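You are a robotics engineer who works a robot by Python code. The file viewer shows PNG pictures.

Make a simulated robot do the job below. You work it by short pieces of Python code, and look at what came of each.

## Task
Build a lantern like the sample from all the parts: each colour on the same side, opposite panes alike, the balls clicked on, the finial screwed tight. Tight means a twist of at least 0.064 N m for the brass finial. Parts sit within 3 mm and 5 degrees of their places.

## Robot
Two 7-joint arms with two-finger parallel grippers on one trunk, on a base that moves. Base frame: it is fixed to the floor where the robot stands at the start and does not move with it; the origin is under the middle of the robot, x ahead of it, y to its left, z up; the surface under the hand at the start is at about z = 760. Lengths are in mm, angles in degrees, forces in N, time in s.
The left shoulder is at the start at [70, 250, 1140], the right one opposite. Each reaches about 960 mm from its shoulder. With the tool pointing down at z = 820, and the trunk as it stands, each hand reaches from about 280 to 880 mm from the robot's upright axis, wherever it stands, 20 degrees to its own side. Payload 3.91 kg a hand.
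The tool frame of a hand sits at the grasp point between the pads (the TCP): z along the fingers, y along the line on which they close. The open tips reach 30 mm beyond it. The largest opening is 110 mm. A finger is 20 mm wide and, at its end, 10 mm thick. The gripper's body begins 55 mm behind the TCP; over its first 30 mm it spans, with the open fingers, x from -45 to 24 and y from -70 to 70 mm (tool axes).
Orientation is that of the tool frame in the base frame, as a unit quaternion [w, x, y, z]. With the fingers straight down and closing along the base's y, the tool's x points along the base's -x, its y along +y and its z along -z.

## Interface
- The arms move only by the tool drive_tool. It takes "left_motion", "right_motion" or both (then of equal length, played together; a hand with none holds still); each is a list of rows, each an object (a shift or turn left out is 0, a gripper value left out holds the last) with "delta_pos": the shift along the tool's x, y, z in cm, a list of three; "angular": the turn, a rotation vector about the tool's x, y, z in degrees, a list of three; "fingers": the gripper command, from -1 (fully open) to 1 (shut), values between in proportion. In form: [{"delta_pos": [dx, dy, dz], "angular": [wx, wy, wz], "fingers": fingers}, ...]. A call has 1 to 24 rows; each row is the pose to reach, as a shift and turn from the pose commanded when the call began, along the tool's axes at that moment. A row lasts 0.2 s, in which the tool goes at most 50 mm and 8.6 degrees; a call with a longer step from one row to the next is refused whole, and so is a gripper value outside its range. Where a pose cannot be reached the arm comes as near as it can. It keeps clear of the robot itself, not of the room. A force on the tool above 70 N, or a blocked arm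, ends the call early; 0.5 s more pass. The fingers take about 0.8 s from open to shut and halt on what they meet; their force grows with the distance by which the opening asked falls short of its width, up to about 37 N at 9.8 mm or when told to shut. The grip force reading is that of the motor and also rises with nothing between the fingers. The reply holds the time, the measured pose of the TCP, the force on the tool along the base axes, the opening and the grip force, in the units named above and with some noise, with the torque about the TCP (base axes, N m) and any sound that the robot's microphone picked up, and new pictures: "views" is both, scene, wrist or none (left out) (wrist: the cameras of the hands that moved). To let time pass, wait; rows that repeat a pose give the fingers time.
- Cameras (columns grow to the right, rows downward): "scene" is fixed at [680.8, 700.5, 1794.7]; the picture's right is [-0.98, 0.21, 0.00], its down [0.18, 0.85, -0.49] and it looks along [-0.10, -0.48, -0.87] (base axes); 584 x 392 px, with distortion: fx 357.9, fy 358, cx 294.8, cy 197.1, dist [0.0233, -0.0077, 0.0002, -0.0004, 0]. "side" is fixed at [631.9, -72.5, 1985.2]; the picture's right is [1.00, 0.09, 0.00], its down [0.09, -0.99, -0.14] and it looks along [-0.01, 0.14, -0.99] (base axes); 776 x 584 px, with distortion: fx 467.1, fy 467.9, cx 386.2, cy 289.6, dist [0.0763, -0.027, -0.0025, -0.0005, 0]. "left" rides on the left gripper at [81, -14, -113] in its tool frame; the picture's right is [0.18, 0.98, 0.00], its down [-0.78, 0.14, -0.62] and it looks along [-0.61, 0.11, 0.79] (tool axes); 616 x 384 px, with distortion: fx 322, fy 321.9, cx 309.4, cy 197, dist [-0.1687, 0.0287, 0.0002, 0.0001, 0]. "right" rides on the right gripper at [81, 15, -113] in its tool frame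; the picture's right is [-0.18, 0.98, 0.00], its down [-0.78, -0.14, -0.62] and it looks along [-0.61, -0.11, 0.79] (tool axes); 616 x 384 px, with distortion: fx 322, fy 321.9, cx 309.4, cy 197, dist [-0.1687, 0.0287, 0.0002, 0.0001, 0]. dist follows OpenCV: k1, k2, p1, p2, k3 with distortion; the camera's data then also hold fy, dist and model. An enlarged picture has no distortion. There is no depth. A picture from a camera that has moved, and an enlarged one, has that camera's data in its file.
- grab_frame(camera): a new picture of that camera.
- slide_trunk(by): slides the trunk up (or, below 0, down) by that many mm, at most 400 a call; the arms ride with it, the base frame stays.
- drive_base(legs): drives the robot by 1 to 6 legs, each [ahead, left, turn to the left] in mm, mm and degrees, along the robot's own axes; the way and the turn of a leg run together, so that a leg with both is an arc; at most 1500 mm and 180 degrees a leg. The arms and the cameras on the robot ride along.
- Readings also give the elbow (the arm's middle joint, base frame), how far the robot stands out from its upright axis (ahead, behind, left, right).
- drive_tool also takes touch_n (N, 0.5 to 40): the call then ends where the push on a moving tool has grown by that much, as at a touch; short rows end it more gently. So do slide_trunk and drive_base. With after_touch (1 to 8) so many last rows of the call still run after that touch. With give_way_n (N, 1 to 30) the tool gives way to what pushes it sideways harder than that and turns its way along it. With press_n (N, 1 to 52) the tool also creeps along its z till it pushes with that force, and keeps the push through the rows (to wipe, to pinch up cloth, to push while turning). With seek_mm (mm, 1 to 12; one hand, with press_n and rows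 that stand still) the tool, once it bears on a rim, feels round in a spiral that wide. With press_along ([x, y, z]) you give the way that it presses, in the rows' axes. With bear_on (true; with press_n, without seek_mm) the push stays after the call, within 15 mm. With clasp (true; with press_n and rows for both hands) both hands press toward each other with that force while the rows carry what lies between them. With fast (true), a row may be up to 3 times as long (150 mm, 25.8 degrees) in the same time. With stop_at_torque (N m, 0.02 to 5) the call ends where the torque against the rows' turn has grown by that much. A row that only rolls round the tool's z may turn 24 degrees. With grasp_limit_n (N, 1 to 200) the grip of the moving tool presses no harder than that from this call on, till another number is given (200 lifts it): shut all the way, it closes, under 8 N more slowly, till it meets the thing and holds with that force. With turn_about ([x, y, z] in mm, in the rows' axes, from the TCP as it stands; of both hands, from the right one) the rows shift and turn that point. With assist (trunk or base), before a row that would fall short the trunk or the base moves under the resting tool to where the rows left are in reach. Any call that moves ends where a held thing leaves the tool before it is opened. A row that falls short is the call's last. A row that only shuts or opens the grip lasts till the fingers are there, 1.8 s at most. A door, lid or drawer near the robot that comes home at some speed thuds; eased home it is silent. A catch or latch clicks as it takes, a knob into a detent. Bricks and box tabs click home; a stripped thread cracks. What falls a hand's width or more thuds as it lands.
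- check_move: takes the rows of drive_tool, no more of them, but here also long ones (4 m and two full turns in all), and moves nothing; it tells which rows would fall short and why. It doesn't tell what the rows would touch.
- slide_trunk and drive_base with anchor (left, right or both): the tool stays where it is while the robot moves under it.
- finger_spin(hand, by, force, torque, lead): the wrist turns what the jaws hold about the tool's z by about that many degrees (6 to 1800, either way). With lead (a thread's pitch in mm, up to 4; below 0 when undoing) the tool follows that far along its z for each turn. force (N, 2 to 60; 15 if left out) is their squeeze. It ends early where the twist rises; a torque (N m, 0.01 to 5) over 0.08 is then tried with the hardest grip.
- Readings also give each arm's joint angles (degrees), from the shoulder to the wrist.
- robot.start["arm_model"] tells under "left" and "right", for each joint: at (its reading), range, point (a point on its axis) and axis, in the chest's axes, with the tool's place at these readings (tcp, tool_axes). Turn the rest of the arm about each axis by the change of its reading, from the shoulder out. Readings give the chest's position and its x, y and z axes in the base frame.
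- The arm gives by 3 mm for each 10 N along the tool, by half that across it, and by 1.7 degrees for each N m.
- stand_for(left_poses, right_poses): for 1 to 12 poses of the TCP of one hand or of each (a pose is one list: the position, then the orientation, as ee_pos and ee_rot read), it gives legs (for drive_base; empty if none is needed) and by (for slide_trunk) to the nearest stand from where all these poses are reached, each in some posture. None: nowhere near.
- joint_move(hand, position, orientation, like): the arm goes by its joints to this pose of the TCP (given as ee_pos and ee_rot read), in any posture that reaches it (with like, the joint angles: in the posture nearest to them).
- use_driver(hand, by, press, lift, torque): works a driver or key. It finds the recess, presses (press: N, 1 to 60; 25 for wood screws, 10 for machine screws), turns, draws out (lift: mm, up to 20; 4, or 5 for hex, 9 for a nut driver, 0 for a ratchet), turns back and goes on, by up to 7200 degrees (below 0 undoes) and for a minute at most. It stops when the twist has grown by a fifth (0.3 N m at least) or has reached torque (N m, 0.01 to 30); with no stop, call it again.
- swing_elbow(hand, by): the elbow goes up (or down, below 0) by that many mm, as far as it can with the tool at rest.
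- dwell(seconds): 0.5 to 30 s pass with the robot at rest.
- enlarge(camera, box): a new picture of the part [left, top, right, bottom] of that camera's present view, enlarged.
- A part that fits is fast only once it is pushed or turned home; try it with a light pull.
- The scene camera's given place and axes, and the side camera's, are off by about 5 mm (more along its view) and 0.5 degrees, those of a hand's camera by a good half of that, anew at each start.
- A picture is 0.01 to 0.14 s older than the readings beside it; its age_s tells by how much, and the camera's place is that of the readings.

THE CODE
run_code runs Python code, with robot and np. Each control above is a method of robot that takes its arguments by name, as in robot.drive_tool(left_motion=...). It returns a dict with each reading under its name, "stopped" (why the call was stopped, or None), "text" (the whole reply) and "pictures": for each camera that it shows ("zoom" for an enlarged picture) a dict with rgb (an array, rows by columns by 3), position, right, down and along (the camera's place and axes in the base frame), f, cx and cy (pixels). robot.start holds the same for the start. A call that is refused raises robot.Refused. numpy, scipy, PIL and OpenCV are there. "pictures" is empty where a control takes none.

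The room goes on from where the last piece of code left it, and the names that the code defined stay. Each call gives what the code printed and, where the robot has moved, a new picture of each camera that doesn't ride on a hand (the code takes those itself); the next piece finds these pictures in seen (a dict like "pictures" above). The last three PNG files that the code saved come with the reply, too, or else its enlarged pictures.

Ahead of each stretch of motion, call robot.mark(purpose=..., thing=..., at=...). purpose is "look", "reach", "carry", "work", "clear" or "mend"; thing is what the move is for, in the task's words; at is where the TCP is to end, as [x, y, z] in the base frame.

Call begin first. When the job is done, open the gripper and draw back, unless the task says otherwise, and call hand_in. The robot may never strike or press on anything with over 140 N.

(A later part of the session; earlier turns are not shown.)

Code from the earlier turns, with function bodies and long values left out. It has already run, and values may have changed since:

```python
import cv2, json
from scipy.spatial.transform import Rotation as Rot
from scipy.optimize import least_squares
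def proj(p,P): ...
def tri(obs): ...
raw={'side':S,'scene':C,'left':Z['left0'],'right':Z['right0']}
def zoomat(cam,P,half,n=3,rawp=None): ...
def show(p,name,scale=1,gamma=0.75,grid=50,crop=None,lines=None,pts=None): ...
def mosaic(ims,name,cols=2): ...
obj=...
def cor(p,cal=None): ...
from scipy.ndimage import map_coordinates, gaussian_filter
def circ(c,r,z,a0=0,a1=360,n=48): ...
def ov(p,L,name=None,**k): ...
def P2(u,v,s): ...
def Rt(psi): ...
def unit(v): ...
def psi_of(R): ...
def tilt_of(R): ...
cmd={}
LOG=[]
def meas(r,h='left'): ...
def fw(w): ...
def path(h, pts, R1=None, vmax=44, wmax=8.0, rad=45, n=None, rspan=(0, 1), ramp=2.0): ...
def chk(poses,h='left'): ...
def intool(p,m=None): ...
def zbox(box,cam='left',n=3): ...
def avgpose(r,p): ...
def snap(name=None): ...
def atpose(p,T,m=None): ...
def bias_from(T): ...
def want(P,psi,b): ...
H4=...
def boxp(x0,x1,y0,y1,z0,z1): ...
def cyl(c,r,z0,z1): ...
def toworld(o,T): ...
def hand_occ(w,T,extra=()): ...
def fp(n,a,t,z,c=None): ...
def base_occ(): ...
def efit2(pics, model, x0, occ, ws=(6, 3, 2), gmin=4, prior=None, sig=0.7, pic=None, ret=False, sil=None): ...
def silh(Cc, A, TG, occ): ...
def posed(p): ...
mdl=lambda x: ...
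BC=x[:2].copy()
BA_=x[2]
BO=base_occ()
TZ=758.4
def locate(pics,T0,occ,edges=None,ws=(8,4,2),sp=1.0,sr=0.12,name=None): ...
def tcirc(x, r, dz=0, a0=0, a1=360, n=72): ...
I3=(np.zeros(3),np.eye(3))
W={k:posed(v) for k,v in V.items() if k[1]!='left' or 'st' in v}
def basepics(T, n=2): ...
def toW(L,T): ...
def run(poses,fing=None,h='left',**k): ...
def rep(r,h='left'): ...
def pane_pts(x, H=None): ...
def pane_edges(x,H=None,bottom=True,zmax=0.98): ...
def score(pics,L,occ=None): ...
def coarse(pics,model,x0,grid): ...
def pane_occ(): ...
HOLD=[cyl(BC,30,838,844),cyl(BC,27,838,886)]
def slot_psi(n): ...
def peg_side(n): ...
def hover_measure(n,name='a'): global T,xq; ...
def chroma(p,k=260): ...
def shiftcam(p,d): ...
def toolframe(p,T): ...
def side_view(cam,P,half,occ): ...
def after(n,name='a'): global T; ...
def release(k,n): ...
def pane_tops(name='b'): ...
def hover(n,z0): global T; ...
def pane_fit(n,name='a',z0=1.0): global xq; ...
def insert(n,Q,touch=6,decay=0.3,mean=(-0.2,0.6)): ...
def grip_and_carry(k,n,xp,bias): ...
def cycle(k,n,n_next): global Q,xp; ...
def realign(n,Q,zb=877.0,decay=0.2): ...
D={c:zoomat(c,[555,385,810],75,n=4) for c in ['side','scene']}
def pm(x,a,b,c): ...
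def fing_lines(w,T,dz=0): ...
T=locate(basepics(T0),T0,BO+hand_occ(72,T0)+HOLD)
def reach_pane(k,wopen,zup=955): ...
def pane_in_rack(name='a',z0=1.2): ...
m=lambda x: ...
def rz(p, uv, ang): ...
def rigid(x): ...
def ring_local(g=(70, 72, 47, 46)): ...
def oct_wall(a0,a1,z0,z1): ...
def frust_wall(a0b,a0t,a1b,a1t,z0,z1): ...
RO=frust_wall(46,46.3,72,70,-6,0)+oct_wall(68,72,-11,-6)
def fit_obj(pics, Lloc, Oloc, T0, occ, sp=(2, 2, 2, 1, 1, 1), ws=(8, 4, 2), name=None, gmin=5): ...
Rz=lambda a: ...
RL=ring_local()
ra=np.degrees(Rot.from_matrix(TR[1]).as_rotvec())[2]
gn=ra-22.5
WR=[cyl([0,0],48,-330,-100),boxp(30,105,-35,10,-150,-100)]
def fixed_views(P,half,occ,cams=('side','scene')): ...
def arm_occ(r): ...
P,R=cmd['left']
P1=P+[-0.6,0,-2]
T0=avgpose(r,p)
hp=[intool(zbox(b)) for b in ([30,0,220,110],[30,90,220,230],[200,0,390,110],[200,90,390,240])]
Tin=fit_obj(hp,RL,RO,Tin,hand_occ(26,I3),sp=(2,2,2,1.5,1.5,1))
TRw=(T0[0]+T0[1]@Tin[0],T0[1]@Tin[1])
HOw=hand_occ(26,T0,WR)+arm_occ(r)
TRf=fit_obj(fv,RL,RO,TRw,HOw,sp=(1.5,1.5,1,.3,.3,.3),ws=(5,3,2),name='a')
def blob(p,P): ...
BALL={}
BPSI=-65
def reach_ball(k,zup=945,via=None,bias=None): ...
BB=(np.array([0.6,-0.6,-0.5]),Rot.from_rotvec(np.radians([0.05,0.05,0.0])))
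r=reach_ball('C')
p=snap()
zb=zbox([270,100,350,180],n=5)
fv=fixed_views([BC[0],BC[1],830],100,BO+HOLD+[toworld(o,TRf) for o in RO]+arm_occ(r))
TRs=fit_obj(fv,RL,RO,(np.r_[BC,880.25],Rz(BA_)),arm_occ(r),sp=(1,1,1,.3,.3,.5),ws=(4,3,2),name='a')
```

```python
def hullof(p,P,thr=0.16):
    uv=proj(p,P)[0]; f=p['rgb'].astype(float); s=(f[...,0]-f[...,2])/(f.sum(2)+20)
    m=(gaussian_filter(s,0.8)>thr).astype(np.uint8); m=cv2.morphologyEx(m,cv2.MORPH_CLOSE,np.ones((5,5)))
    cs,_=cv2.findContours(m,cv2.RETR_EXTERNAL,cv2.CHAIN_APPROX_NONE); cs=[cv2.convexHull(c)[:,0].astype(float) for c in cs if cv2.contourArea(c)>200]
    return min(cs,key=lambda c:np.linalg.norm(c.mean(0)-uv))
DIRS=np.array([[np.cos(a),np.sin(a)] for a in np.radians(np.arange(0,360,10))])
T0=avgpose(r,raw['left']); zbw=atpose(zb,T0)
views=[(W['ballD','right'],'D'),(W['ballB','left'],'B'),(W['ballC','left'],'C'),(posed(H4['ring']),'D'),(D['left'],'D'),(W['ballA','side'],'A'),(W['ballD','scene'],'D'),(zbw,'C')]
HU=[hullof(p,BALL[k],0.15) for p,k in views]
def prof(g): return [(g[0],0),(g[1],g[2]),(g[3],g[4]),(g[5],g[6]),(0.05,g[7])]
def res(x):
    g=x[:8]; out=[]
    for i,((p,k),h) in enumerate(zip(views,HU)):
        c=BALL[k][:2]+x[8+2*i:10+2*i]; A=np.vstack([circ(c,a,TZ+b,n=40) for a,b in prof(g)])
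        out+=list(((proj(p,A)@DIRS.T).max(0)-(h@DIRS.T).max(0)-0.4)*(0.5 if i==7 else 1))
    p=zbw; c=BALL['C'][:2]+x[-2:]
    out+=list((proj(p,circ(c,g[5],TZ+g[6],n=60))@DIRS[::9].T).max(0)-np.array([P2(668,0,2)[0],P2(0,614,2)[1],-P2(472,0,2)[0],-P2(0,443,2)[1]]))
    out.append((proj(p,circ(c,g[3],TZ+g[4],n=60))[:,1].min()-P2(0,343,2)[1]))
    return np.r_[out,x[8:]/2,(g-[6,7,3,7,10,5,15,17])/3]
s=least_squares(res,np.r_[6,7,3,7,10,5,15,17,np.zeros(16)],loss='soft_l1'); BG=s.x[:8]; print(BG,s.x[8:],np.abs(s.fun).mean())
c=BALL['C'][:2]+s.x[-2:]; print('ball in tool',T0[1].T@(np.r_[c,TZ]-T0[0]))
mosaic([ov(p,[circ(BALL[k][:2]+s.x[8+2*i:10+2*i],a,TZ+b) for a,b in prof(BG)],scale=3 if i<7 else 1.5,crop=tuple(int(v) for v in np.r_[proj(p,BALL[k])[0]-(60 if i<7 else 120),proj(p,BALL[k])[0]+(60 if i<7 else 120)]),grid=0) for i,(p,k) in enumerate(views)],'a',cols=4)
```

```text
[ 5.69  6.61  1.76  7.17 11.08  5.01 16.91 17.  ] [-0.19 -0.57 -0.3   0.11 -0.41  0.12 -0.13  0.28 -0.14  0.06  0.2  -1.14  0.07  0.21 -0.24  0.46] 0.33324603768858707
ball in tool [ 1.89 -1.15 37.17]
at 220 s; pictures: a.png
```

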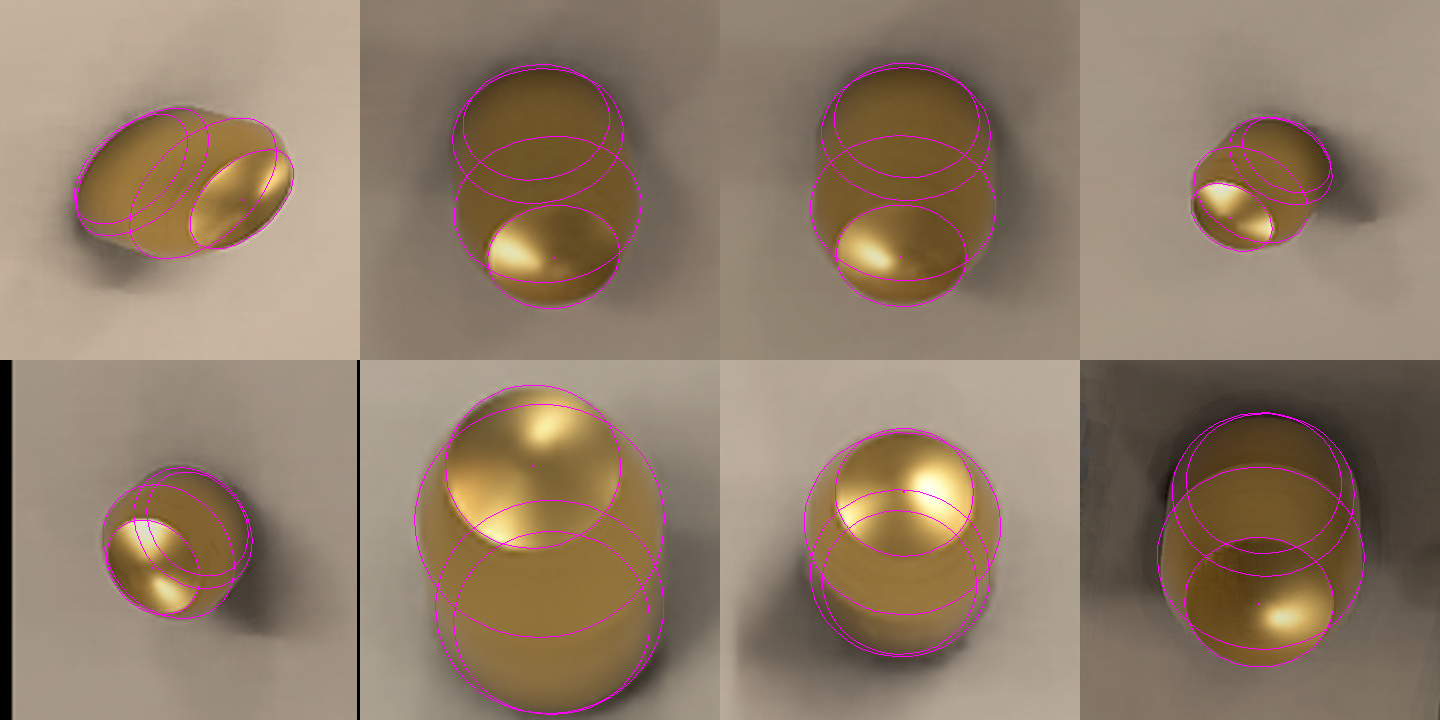

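```python
BG=np.array([5.8,6.8,2.0,7.0,11.0,5.0,16.9,17.0])
def ball_edges(x): return [tcirc(x,5.0,-16.9,n=48),tcirc(x,6.8,-2.0,-55,55,20),tcirc(x,7.0,-11,70,110,8),tcirc(x,7.0,-11,250,290,8)]
def ball_in_tool(zb0,w,name='b',sz=0.5):
    z=intool(zbox([270,100,350,180],n=5)); m=(lambda x:ball_edges(x)) if w>20 else (lambda x:ball_edges(x)[:2])
    x=coarse([z],m,[0,0,zb0,0,0],{0:np.arange(-4,4.1,0.25),1:np.arange(-4,4.1,0.25) if w>20 else [0]})
    x=efit2([z],m,x,[],ws=(5,3,2),gmin=2,prior=lambda x:np.r_[(x[2]-zb0)/sz,x[3:]/(0.2 if w>20 else 1.0)],sig=1.5)
    if name: ov(z,m(x),name,scale=1.2)
    return x
PEG={k:fp(BA_+a,67.1,0,888.3) for k,a in dict(E=0,N=90,W=180,S=270).items()}
def grip_ball_and_carry(xb,peg,bias):
    P,R=cmd['left']; Pn=P+R@np.array([xb[0],xb[1],xb[2]-33.0])
    r=run([(Pn,R),(Pn,R),(Pn,R)],[fw(22),fw(20),1.0],grasp_limit_n=200); assert 11<r['left_grip_width']<15.5
    robot.mark(purpose='carry',thing='brass ball onto its peg',at=[float(PEG[peg][0]),float(PEG[peg][1]),913.3])
    Pb,Rb=want(np.r_[PEG[peg][:2],893+33],BPSI,bias)
    ps=path('left',[np.r_[Pn[:2]+0.08*(Pb[:2]-Pn[:2]),940],Pb+[0,0,24],Pb],Rb,rad=[55,14],vmax=34,ramp=3.4); t=chk(ps); assert 'every row' in t
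    A=np.array([q[0] for q in ps]); near=(np.linalg.norm(A[:,:2]-BC,axis=1)<110)&(np.linalg.norm(A[:,:2]-Pb[:2],axis=1)>2); print('lowest ball over lantern',A[near,2].min()-33 if near.any() else None)
    r=run(ps); assert r['stopped'] is None; return r
xb=ball_in_tool(37.1,28)
Bx=(np.array([0.8,-0.6,0.0]),Rot.from_rotvec(np.radians([0.05,0.05,-0.05])))
r=grip_ball_and_carry(xb,'E',Bx); p=snap('c')
```

```text
fit [ 1.11 -1.03 38.27 -0.04 -0.31] sd [0.19 0.06 0.34 0.17 0.17] med px 0.67 n 83
t 220.9 P [791.1 431.7 791.2] psi -65.09 tilt [ 0.19 -0.12] F [0.6, 0.4, -0.4] T [-0.01, 0.02, -0.01] w 12.8 gf 36.9 q [74, 78, -118, 51, 118, -54, -66] d [ 2.21 -3.45  2.07]
    ['left_mean force: [0.03, -0.05, -0.06]']
12 rows: every row is in reach
lowest ball over lantern 910.957570987191
t 223.8 P [659.9 461.5 926.5] psi -65.09 tilt [ 0.19 -0.12] F [0.1, -0.8, -0.4] T [-0.03, 0.04, 0.02] w 12.8 gf 37.3 q [99, 110, -111, 89, 87, -77, -51] d [-0.47 -1.65  0.5 ]
cam-derived TCP [659.67 462.36 925.39] d [-0.71 -0.79 -0.61] [-0.09 -0.22 -0.26]
at 224 s; pictures: scene, side, b.png, c.png
```

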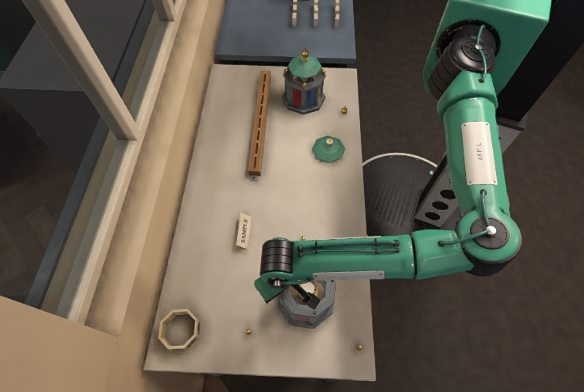

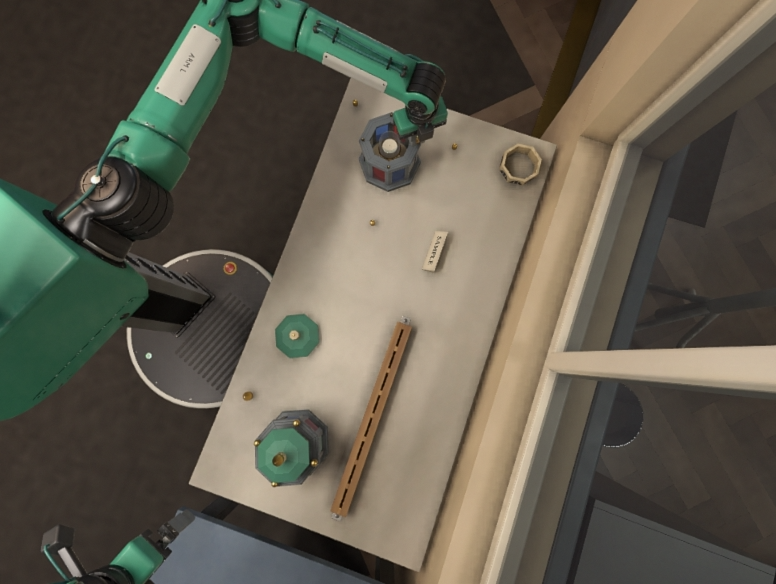

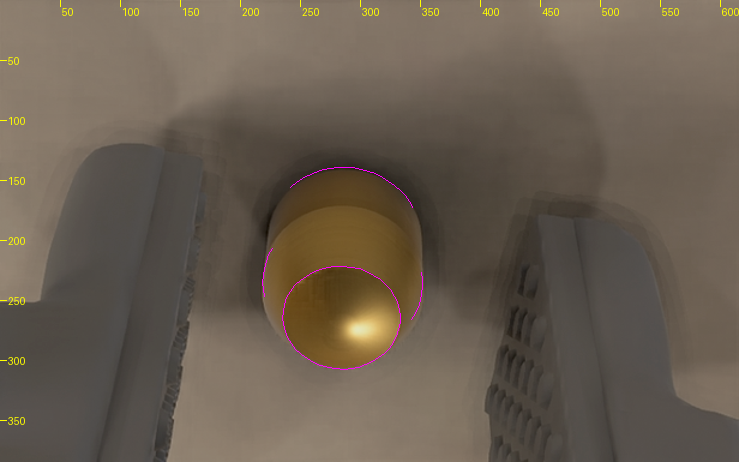

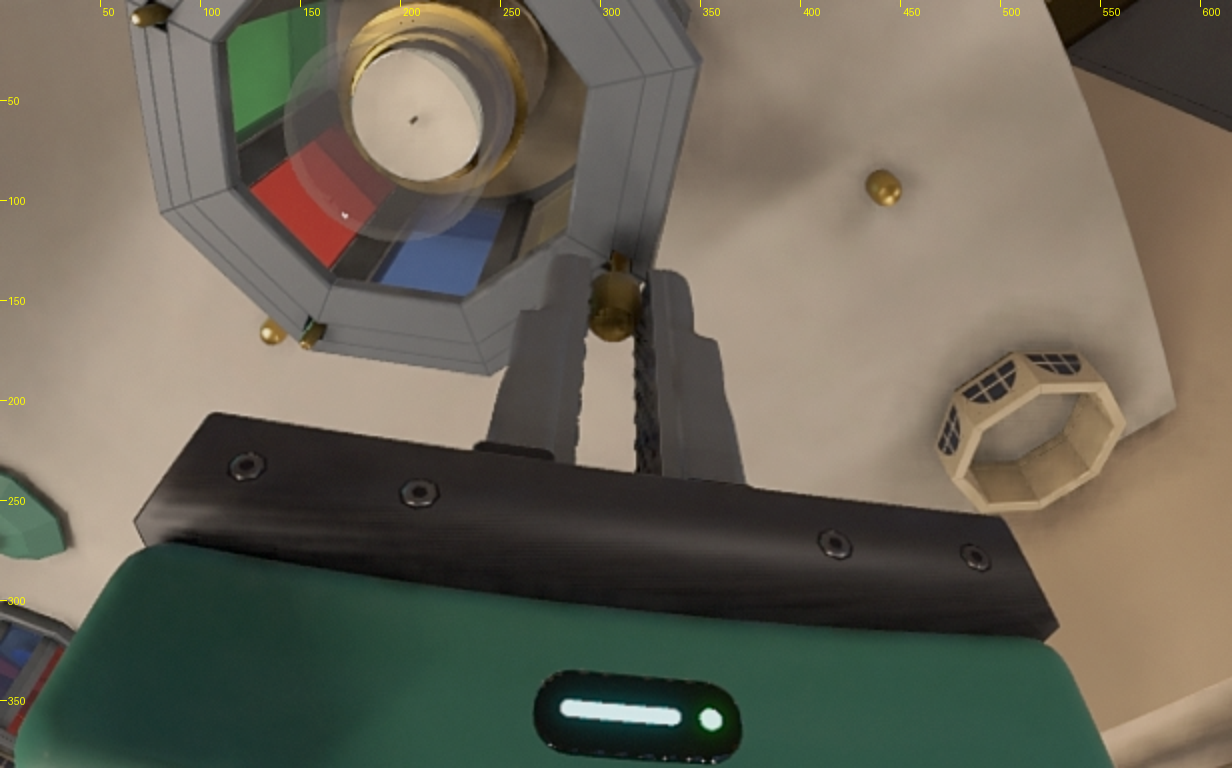

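```python
TRING=(np.array([594.1,460.05,880.25]),Rz(BA_))
def tiles(A,T,n=2):
    pp=atpose(raw['left'],T); A=A[unit(A-pp['position'])@pp['along']>0.66]
    uv=proj(pp,A); uv=uv[(uv[:,0]>0)&(uv[:,0]<616)&(uv[:,1]>0)&(uv[:,1]<255)]
    x0,y0=np.maximum(uv.min(0)-8,0); x1,y1=np.minimum(uv.max(0)+8,[616,260]); xm,ym=(x0+x1)/2,(y0+y1)/2
    return [zbox(b,n=n) for b in ([x0,y0,xm+4,ym+4],[xm-4,y0,x1,ym+4],[x0,ym-4,xm+4,y1],[xm-4,ym-4,x1,y1])]
def locate_by(Lloc,Oloc,Tobj,T0,w,extra_tool=(),extra_world=(),name=None):
    hp=[atpose(q,T0) for q in tiles(np.vstack(toW(Lloc,Tobj)),T0)]
    Tf=fit_obj(hp,Lloc,Oloc,Tobj,hand_occ(w,T0,extra_tool)+list(extra_world),sp=(1.2,1.2,1.2,.1,.1,.15),name=name)
    dR=Tobj[1]@Tf[1].T; T=(Tobj[0]+dR@(T0[0]-Tf[0]),dR@T0[1]); b=bias_from(T)
    print('located',T[0],'psi %.2f'%psi_of(T[1]),'tilt',tilt_of(T[1]),'bias',b[0],np.degrees(b[1].as_rotvec())); return T
ONP=[]
def ball_hover(peg,zb0=32.5):
    global T,xb
    T0=avgpose(LOG[-1],raw['left'])
    T=locate_by(RL,RO,TRING,T0,13,[cyl([0,0],8,14,34)],[cyl(PEG[k],8.5 if k in ONP else 3.5,880,899 if k in ONP else 889) for k in PEG])
    xb=ball_in_tool(zb0,13,None,sz=0.6); Pb=T[0]+T[1]@xb[:3]; print('ball bottom - peg',Pb-PEG[peg])
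    L=toW([tcirc(xb,a,-b) for a,b in prof(BG)[:4]],T)+[circ(PEG[peg],2.4,z) for z in (880.3,885.5)]+[circ(PEG[peg],1.2,888.3)]
    zh=atpose(zbox([270,100,350,180],n=5),T); zs=cor(zoomat('side',PEG[peg]+[0,0,5],22,n=5))
    mosaic([ov(zh,L,scale=1.4,gamma=0.55),ov(zs,L,scale=0.92,gamma=0.55)],'a'); return Pb
Pb=ball_hover('E')
```

```text
fit [-0.31  0.48 -0.12 -0.07  0.    0.14] sd [0.03 0.04 0.06 0.06 0.06 0.07] med px 0.29 n 150
located [660.1  461.23 926.07] psi -65.29 tilt [ 0.24 -0.07] bias [-0.28 -1.92  0.07] [-0.02 -0.19 -0.34]
fit [-0.23  0.16 33.38 -0.53 -1.  ] sd [0.21 0.1  0.4  0.34 0.31] med px 0.34 n 61
ball bottom - peg [-0.7  -1.5   4.39]
at 224 s; pictures: a.png
```

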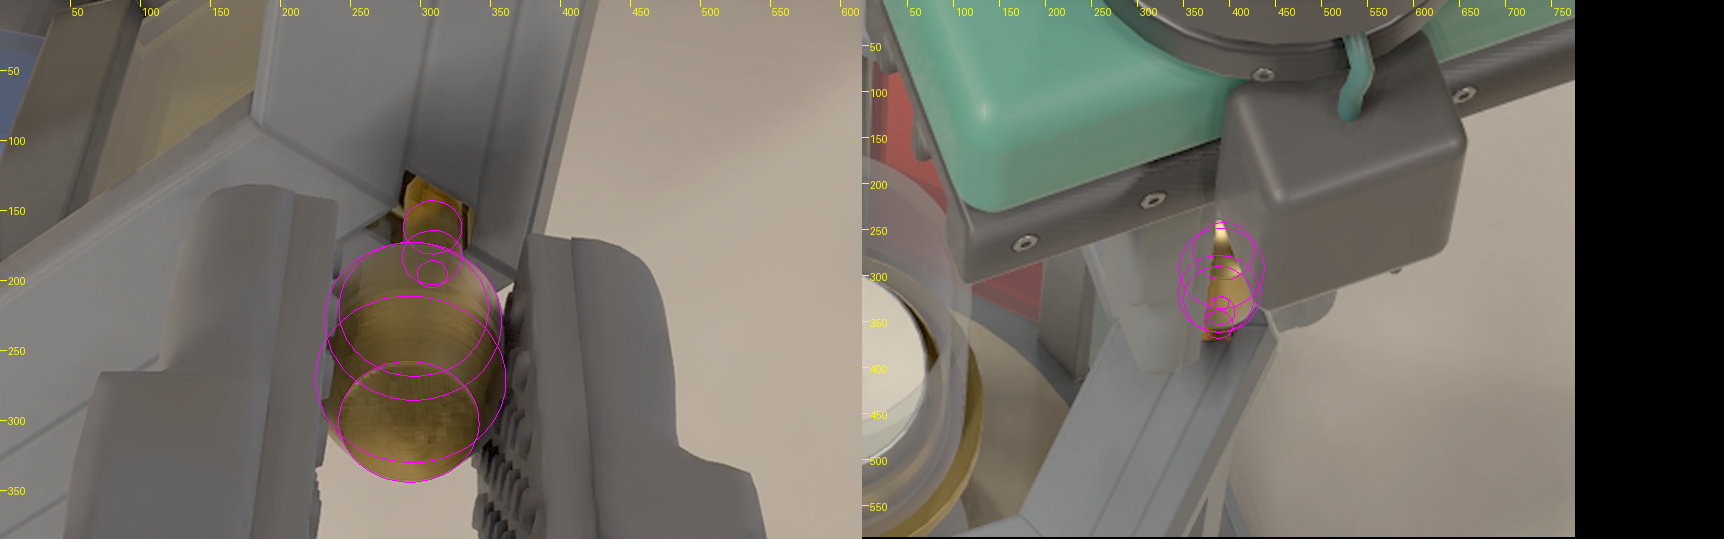

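```python
P,R=cmd['left']; P1=P+[0.8,1.4,-1.5]
r=run([(P1,R)]+[(P1+[0,0,-2.0*k],R) for k in range(1,7)],touch_n=4); p=snap(); Pb=ball_hover('E',33)
```

```text
t 225.9 P [662.1 462.1 914.2] psi -65.09 tilt [ 0.23 -0.28] F [-1.8, -1.0, 1.2] T [-0.02, 0.06, 0.04] w 12.8 gf 36.5 q [99, 110, -113, 88, 88, -75, -51] d [ 0.93 -2.45  0.  ]
    ["stopped in row 7 (left hand): the force on the tool changed by as much as was asked; the commanded pose now lies on the row's line, as far along as the tool got"]
cam-derived TCP [661.86 464.43 912.94] d [ 0.69 -0.12 -1.26] [ 0.   -0.17 -0.26]
fit [ 0.48  0.37 -0.45 -0.03 -0.06  0.13] sd [0.03 0.04 0.06 0.06 0.06 0.07] med px 0.32 n 155
located [661.54 462.72 913.95] psi -65.28 tilt [ 0.16 -0.13] bias [ 0.37 -1.83 -0.25] [-0.08 -0.11 -0.33]
fit [-0.32  0.15 33.57 -0.44 -0.93] sd [0.2  0.1  0.39 0.35 0.31] med px 0.36 n 64
ball bottom - peg [ 0.73 -0.14 -7.92]
at 226 s; pictures: scene, side, a.png
```

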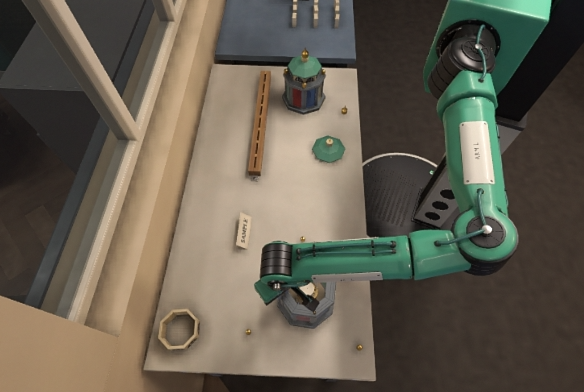

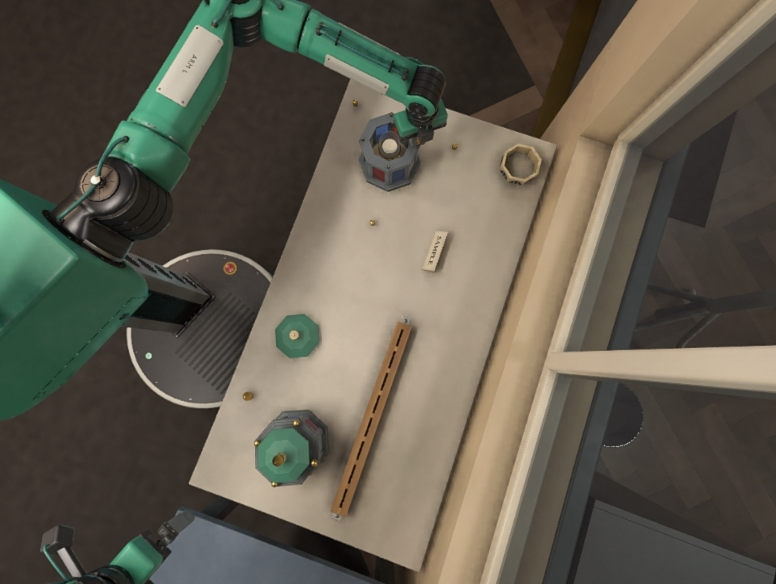

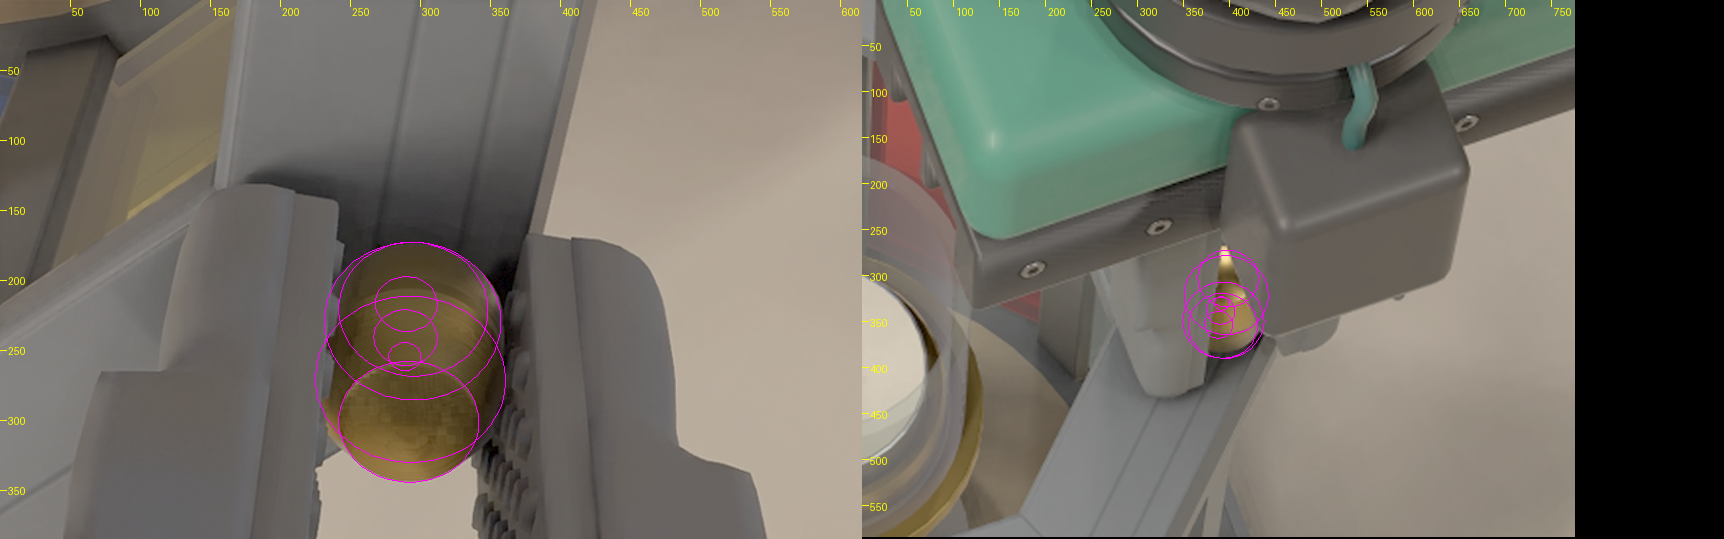

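```python
robot.mark(purpose='work',thing='brass ball, click it on',at=[float(PEG['E'][0]),float(PEG['E'][1]),913.3])
P,R=cmd['left']; Z0=P.copy(); P1=P+[-0.35,-0.15,0]
r=run([(P1+[0,0,-1.0*k],R) for k in range(1,8)]+[(P1+[0,0,-7],R)],touch_n=20); p=snap(); Pb=ball_hover('E',33)
```

```text
t 227.7 P [661.6 462.8 913.1] psi -65.09 tilt [ 0.19 -0.12] F [-2.6, -1.1, 12.7] T [-0.03, 0.07, -0.01] w 12.8 gf 36.3 q [98, 109, -113, 87, 88, -74, -51] d [ 0.78 -1.6   5.9 ]
    ['heard: snap']
cam-derived TCP [661.21 462.09 911.51] d [ 0.39 -2.31  4.31] [ 0.02 -0.29 -0.24]
fit [ 0.15 -0.03 -0.49 -0.03 -0.03  0.14] sd [0.03 0.04 0.06 0.06 0.06 0.07] med px 0.32 n 154
located [661.27 462.29 912.76] psi -65.29 tilt [ 0.24 -0.05] bias [ 0.45 -2.11  5.56] [ 0.   -0.19 -0.34]
fit [-0.35  0.12 33.71 -0.23 -0.63] sd [0.2  0.1  0.4  0.35 0.32] med px 0.39 n 64
ball bottom - peg [ 0.49 -0.55 -9.24]
at 228 s; pictures: scene, side, a.png
```

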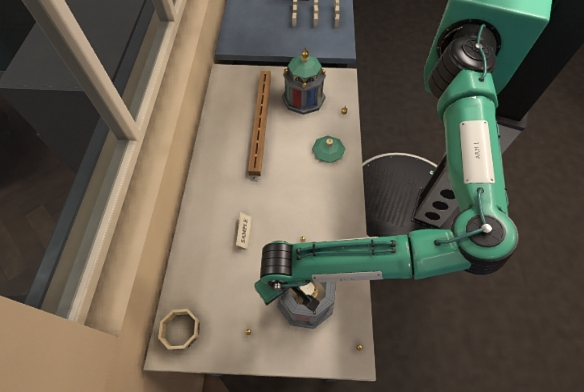

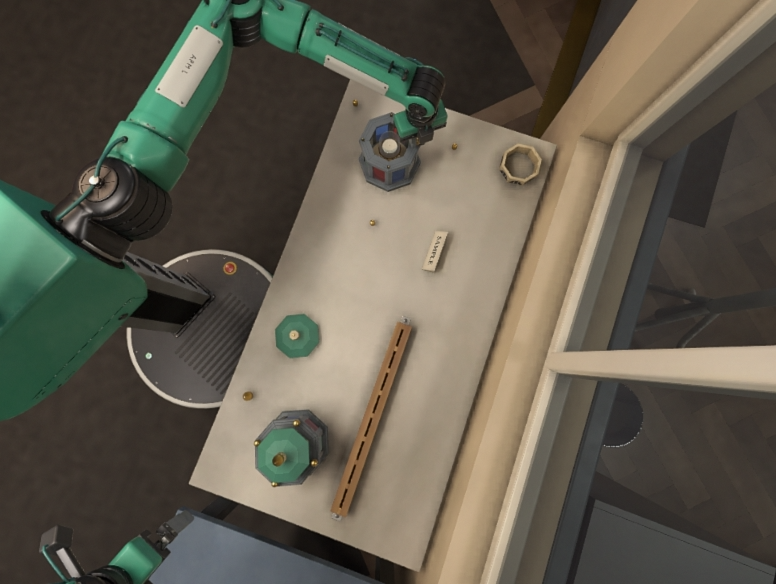

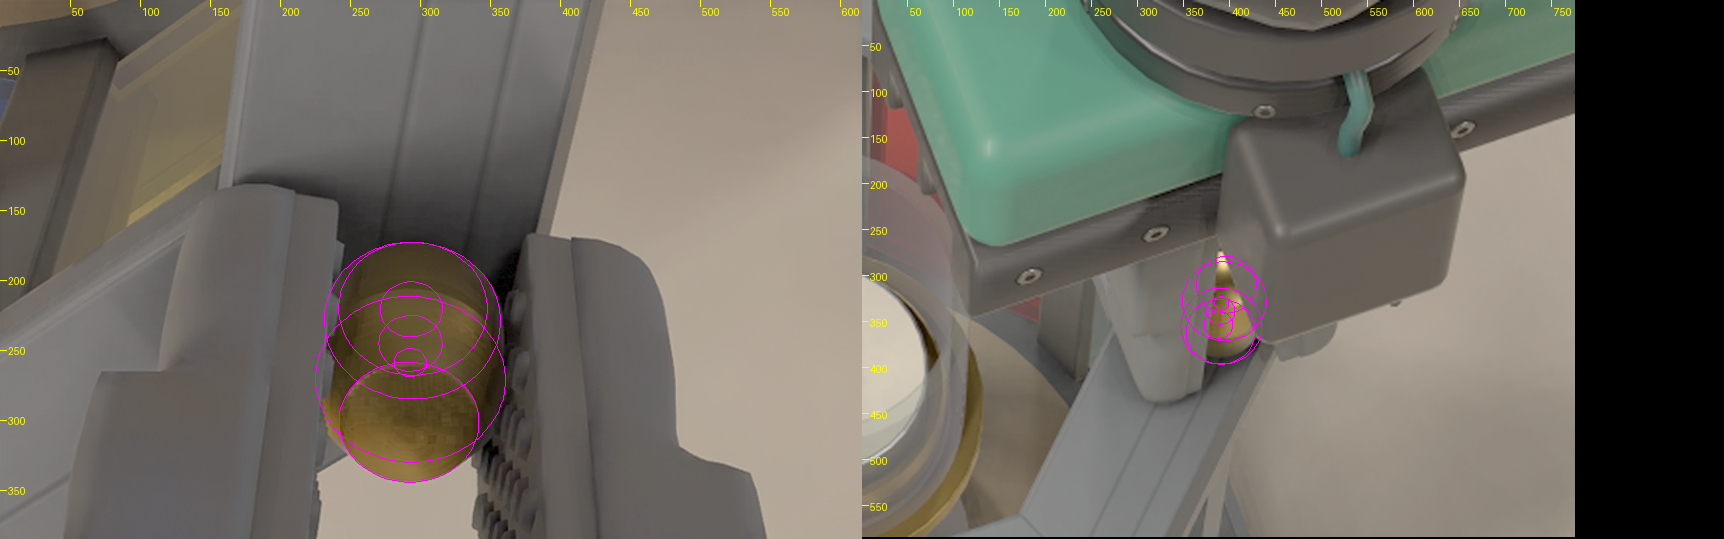

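```python
import inspect
robot.mark(purpose='work',thing='brass ball (light pull to check the click)',at=[661.2,462.6,913.5])
P,R=cmd['left']
ps=[(np.array([P[0],P[1],z]),R) for z in (909.5,911.3,912.0,912.0,912.0)]
r=run(ps)
print(r['text'])
```

```text
t 228.8 P [661.6 462.8 913.1] psi -65.09 tilt [ 0.19 -0.12] F [-0.8, -2.0, 3.6] T [-0.05, 0.05, 0.01] w 12.8 gf 36.7 q [98, 110, -113, 88, 88, -74, -51] d [ 0.78 -1.6   1.1 ]
    ['left_mean force: [-2.13, -0.76, 3.78]']
t: 228.8
left_ee_pos: [661.6, 462.8, 913.1]
left_ee_rot: [0.002, 0.538, 0.843, 0.0]
left_force: [-0.8, -2.0, 3.6]
left_mean force: [-2.13, -0.76, 3.78]
left_wrist_torque: [-0.05, 0.05, 0.01]
left_grip_width: 12.8
left_gripper_force: 36.7
left_joint angles: [98.4, 109.6, -112.9, 87.6, 87.8, -74.5, -51.3]
left_elbow: [307.2, 530.7, 1203.6]
right_ee_pos: [314.8, -385.2, 1228.6]
right_ee_rot: [-0.001, 0.301, 0.954, 0.0]
right_force: [-0.4, -0.3, 1.1]
right_mean force: [-0.05, -0.26, -0.19]
right_wrist_torque: [0.02, -0.01, 0.02]
right_grip_width: 110.1
right_gripper_force: 0.0
right_joint angles: [100.0, 33.0, -71.6, 109.4, -73.4, 109.3, -99.4]
right_elbow: [56.0, -618.9, 1294.6]
left joints allow a turn about the tool's z of: [120.0, -220.0]
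trunk travel left (down, up): [-662.0, 278.0]
robot x, y, heading: [-21.7, -12.0, -35.0]
stands out: [533.0, 290.0, 842.0, 527.0]
chest position: [-17.1, -15.0, 1227.6]
chest axes: [[0.8189, -0.5739, -0.0022], [0.5739, 0.8189, -0.0011], [0.0024, -0.0004, 1.0]]
at 229 s; pictures: scene, side
```

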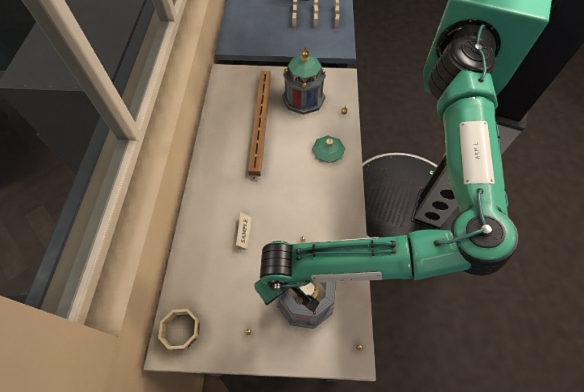

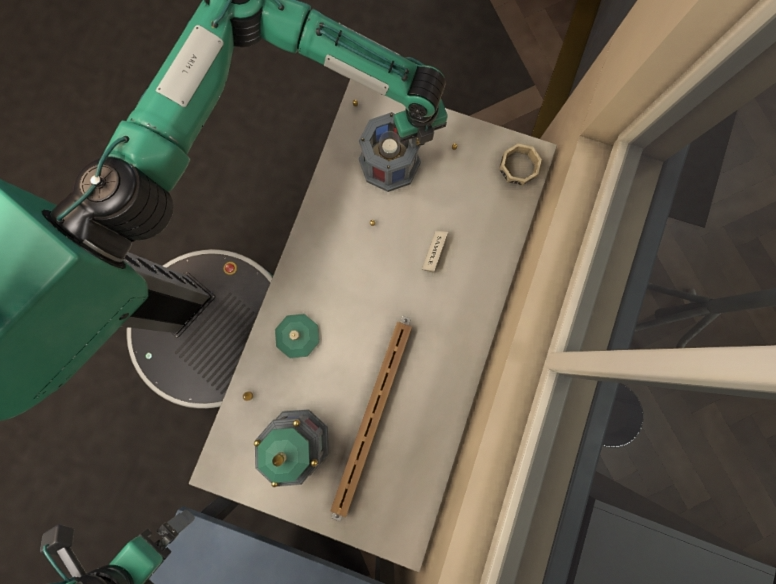

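```python
P,R=cmd['left']
ps=[(np.array([P[0],P[1],z]),R) for z in (914.0,915.2,915.2,915.2)]
r=run(ps)
snap()
zh=zbox([240,80,380,220],n=4); zs=cor(zoomat('side',PEG['E']+[0,0,0],25,n=5))
mosaic([ov(zh,[],scale=1.4,gamma=0.55),ov(zs,[circ(PEG['E'],7,880.3),circ(PEG['E'],7,891.3)],scale=0.92,gamma=0.55)],'a')
```

```text
t 229.7 P [661.6 462.9 913.2] psi -65.09 tilt [ 0.23 -0.28] F [-1.0, -2.6, -4.4] T [-0.05, 0.01, 0.04] w 12.8 gf 36.7 q [98, 110, -113, 88, 88, -75, -51] d [ 0.78 -1.5  -2.  ]
    ['left_mean force: [-0.67, -2.6, -3.95]']
cam-derived TCP [660.7  463.41 911.75] d [-0.12 -0.99 -3.45] [-0.17 -0.19 -0.25]
at 230 s; pictures: scene, side, a.png
```

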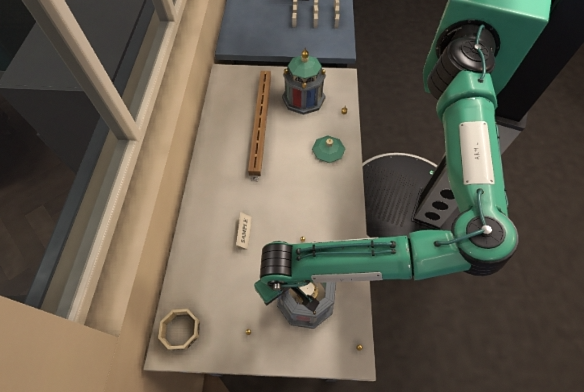

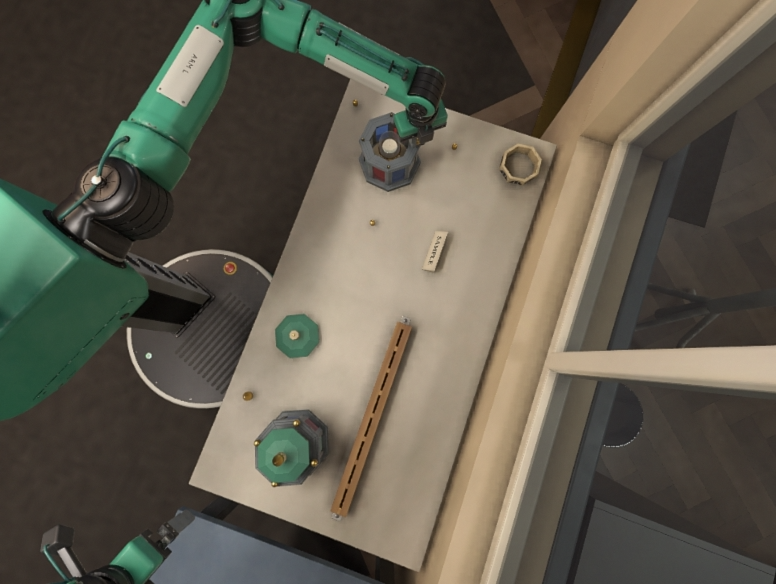

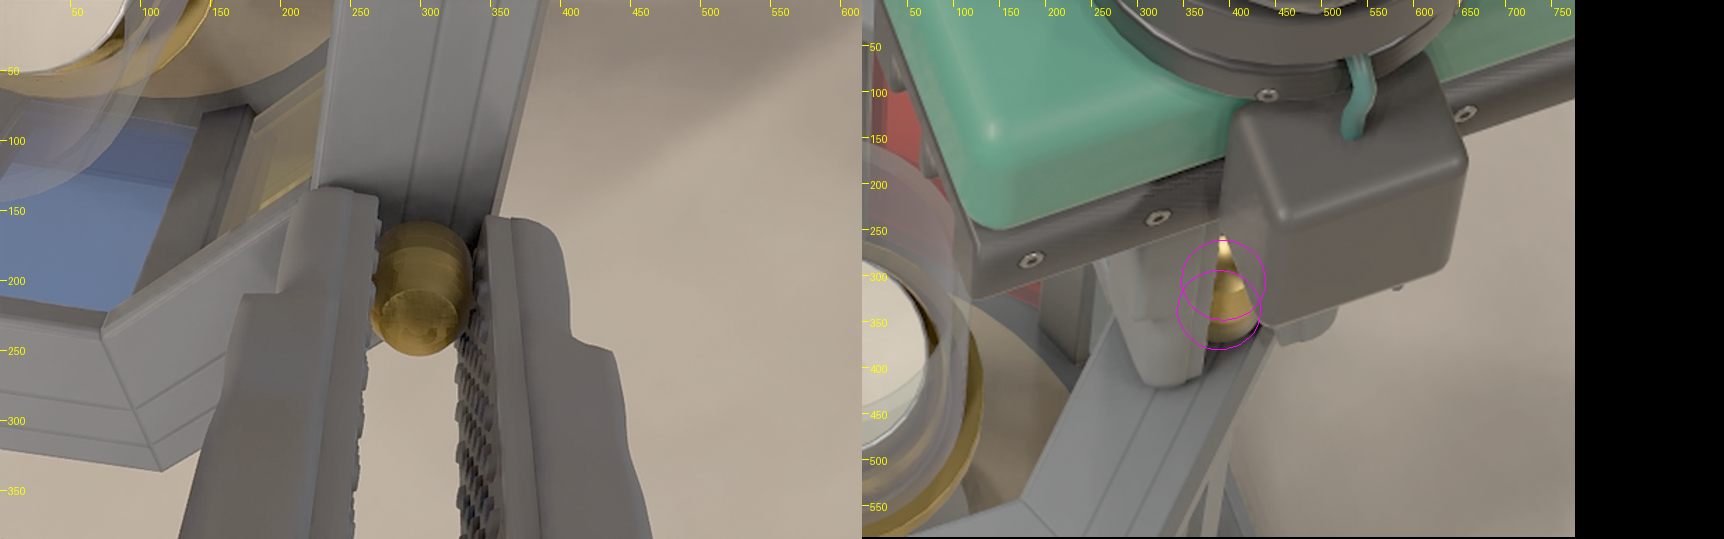

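```python
robot.mark(purpose='clear',thing='brass ball',at=[661.2,462.6,913.5])
P,R=cmd['left']
r=run([(np.array([P[0],P[1],913.6]),R)]*2,[None,fw(24)])
ONP.append('E')
r=reach_ball('B',zup=948,via=925)
snap(); xb=ball_in_tool(37.1,28); print(xb)
```

```text
t 230.8 P [662.4 462.5 913.2] psi -65.25 tilt [-0.03 -0.25] F [-0.5, 0.1, 0.1] T [0.01, 0.0, 0.0] w 23.6 gf 0.1 q [98, 110, -113, 88, 88, -75, -51] d [ 1.58 -1.9  -0.4 ]
11 rows: every row is in reach
lowest tip over lantern 913.9690913174193
t 233.9 P [767.5 517.  793.6] psi -65.25 tilt [ 0.07 -0.32] F [0.0, 0.3, 0.2] T [-0.01, -0.02, 0.02] w 27.7 gf 0.0 q [69, 81, -120, 44, 129, -55, -79] d [ 1.24  0.08 -0.8 ]
cam-derived TCP [767.25 516.62 793.  ] d [ 0.99 -0.3  -1.4 ] [-0.14  0.07 -0.15]
fit [-0.33 -0.86 37.32 -0.09 -0.16] sd [0.18 0.06 0.32 0.17 0.17] med px 0.45 n 81
[-0.33 -0.86 37.32 -0.09 -0.16]
at 234 s; pictures: scene, side, b.png
```

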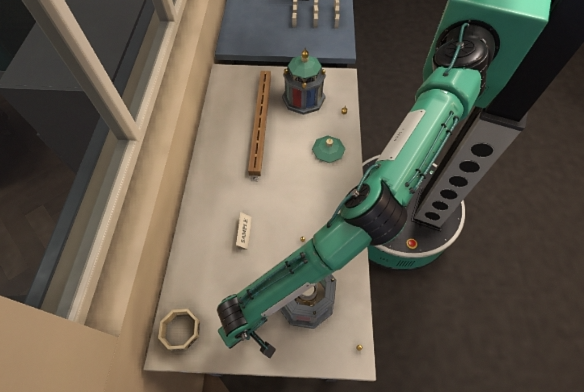

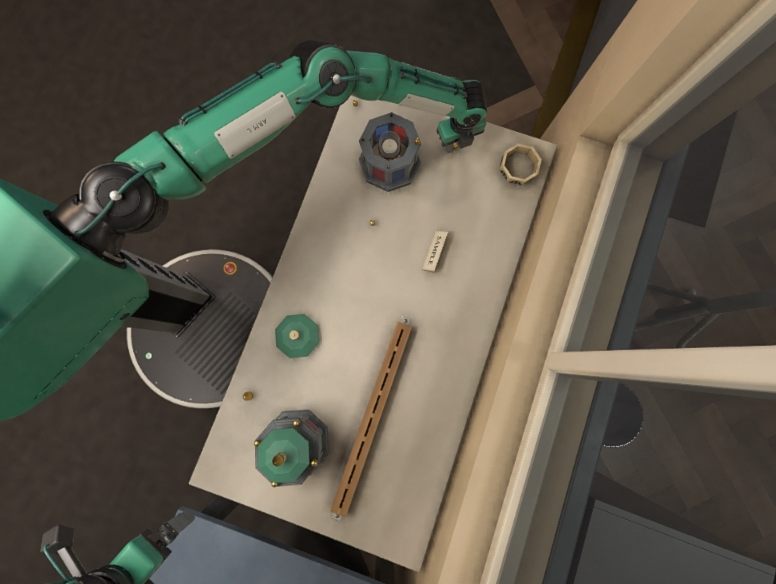

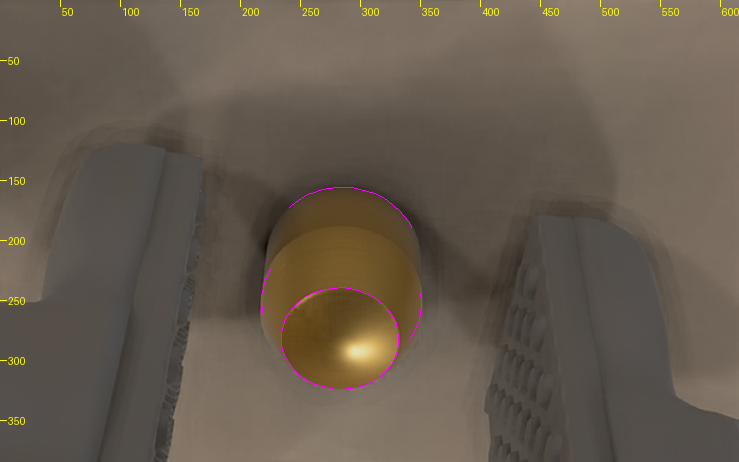

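```python
BL=(np.array([0.6,-1.7,0.0]),Rot.from_rotvec(np.radians([0,-0.15,-0.3])))
r=grip_ball_and_carry(xb,'N',BL)
snap(); Pb=ball_hover('N',33); print(xb)
```

```text
t 235.1 P [766.1 515.3 791.4] psi -65.09 tilt [-0.13  0.22] F [0.1, -0.7, -0.4] T [0.03, 0.0, 0.0] w 12.4 gf 37.4 q [69, 81, -120, 44, 128, -54, -78] d [ 0.47 -0.95  1.32]
    ['left_mean force: [0.13, -0.29, 0.03]']
13 rows: every row is in reach
lowest ball over lantern 911.2519644260465
t 238.3 P [590.1 527.8 927.3] psi -64.68 tilt [-0.09 -0.35] F [0.1, 0.7, 0.0] T [0.02, -0.02, 0.04] w 12.4 gf 37.2 q [86, 120, -105, 92, 92, -72, -58] d [-0.89 -0.97  1.3 ]
cam-derived TCP [590.13 527.93 925.85] d [-0.85 -0.83 -0.15] [-0.09 -0.09 -0.05]
fit [ 0.18  0.46 -0.1  -0.03 -0.    0.06] sd [0.03 0.11 0.21 0.09 0.1  0.08] med px 0.14 n 61
located [590.   527.38 926.71] psi -64.77 tilt [-0.08 -0.19] bias [-0.99 -1.38  0.71] [-0.19 -0.07 -0.07]
fit [ 0.66  0.08 33.07  0.32 -0.88] sd [0.2  0.1  0.38 0.35 0.28] med px 0.25 n 63
ball bottom - peg [-1.84  0.83  5.34]
[ 0.66  0.08 33.07  0.32 -0.88]
at 238 s; pictures: scene, side, a.png
```

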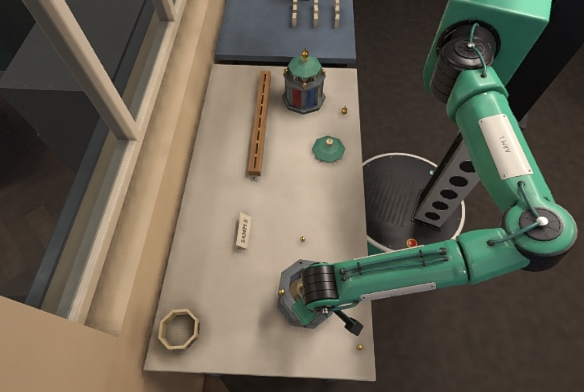

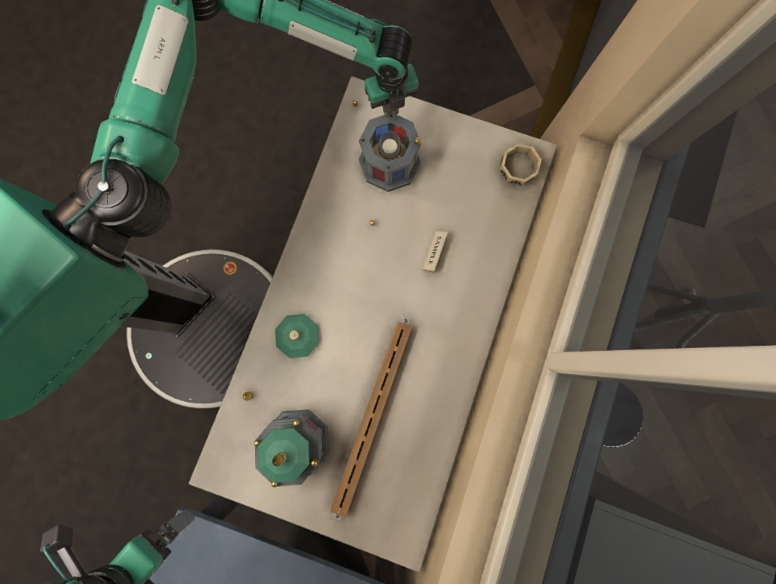

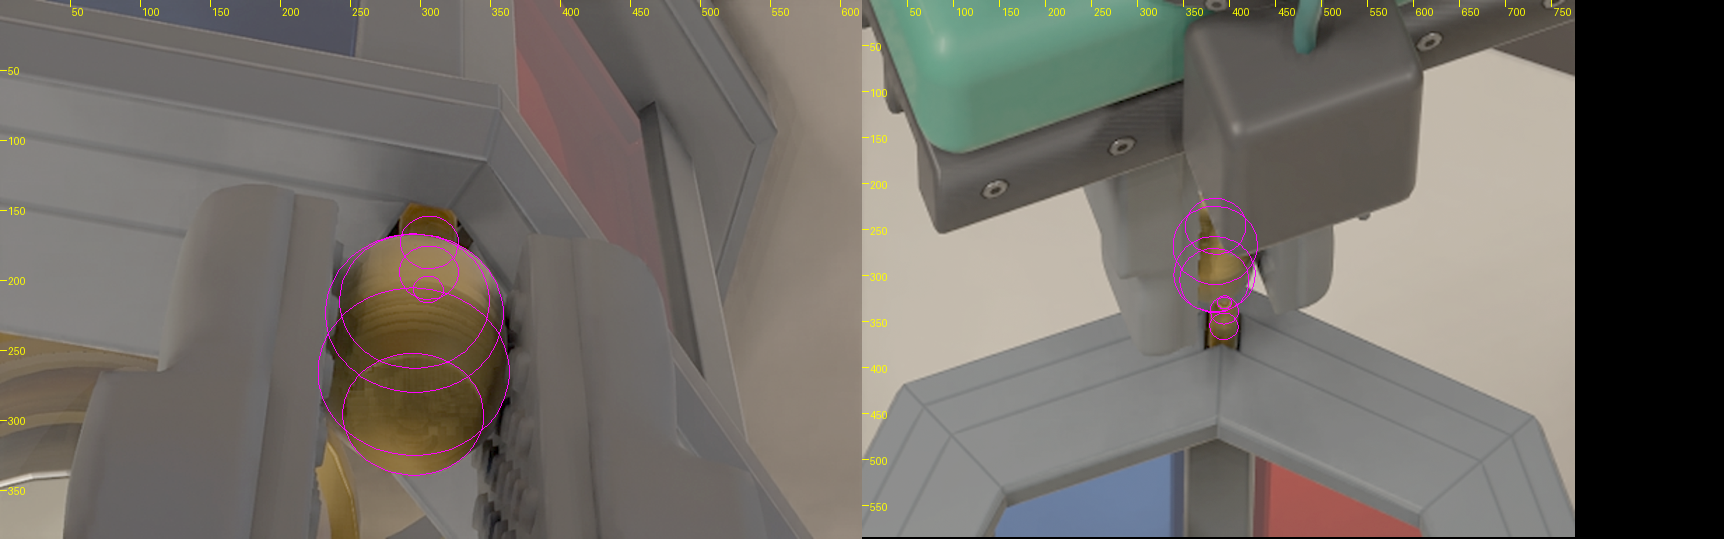

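```python
def press_ball(peg,Pb,over=6.0):
    global Z0
    robot.mark(purpose='work',thing='brass ball: press it onto its peg till it clicks',at=[float(PEG[peg][0]),float(PEG[peg][1]),913.0])
    P,R=cmd['left']; d=PEG[peg]-Pb; dz=880.25-Pb[2]
    Q=P+np.r_[d[:2],0]; Z0=Q+[0,0,dz]
    zs=[-0.8,-3,-6.5,-10,dz,dz-over/2,dz-over,dz-over]
    r=run([(Q+[0,0,z],R) for z in zs],touch_n=20); print(r['stopped']); return r
r=press_ball('N',Pb); print(Z0)
```

```text
t 240.1 P [592.9 524.8 912.4] psi -64.58 tilt [-0.06 -0.1 ] F [-2.5, -1.7, 11.8] T [0.03, 0.06, -0.01] w 12.4 gf 36.7 q [86, 118, -107, 90, 92, -69, -58] d [ 0.07 -3.14  5.79]
    ['heard: snap']
None
[592.83 527.94 912.61]
at 240 s; pictures: scene, side
```

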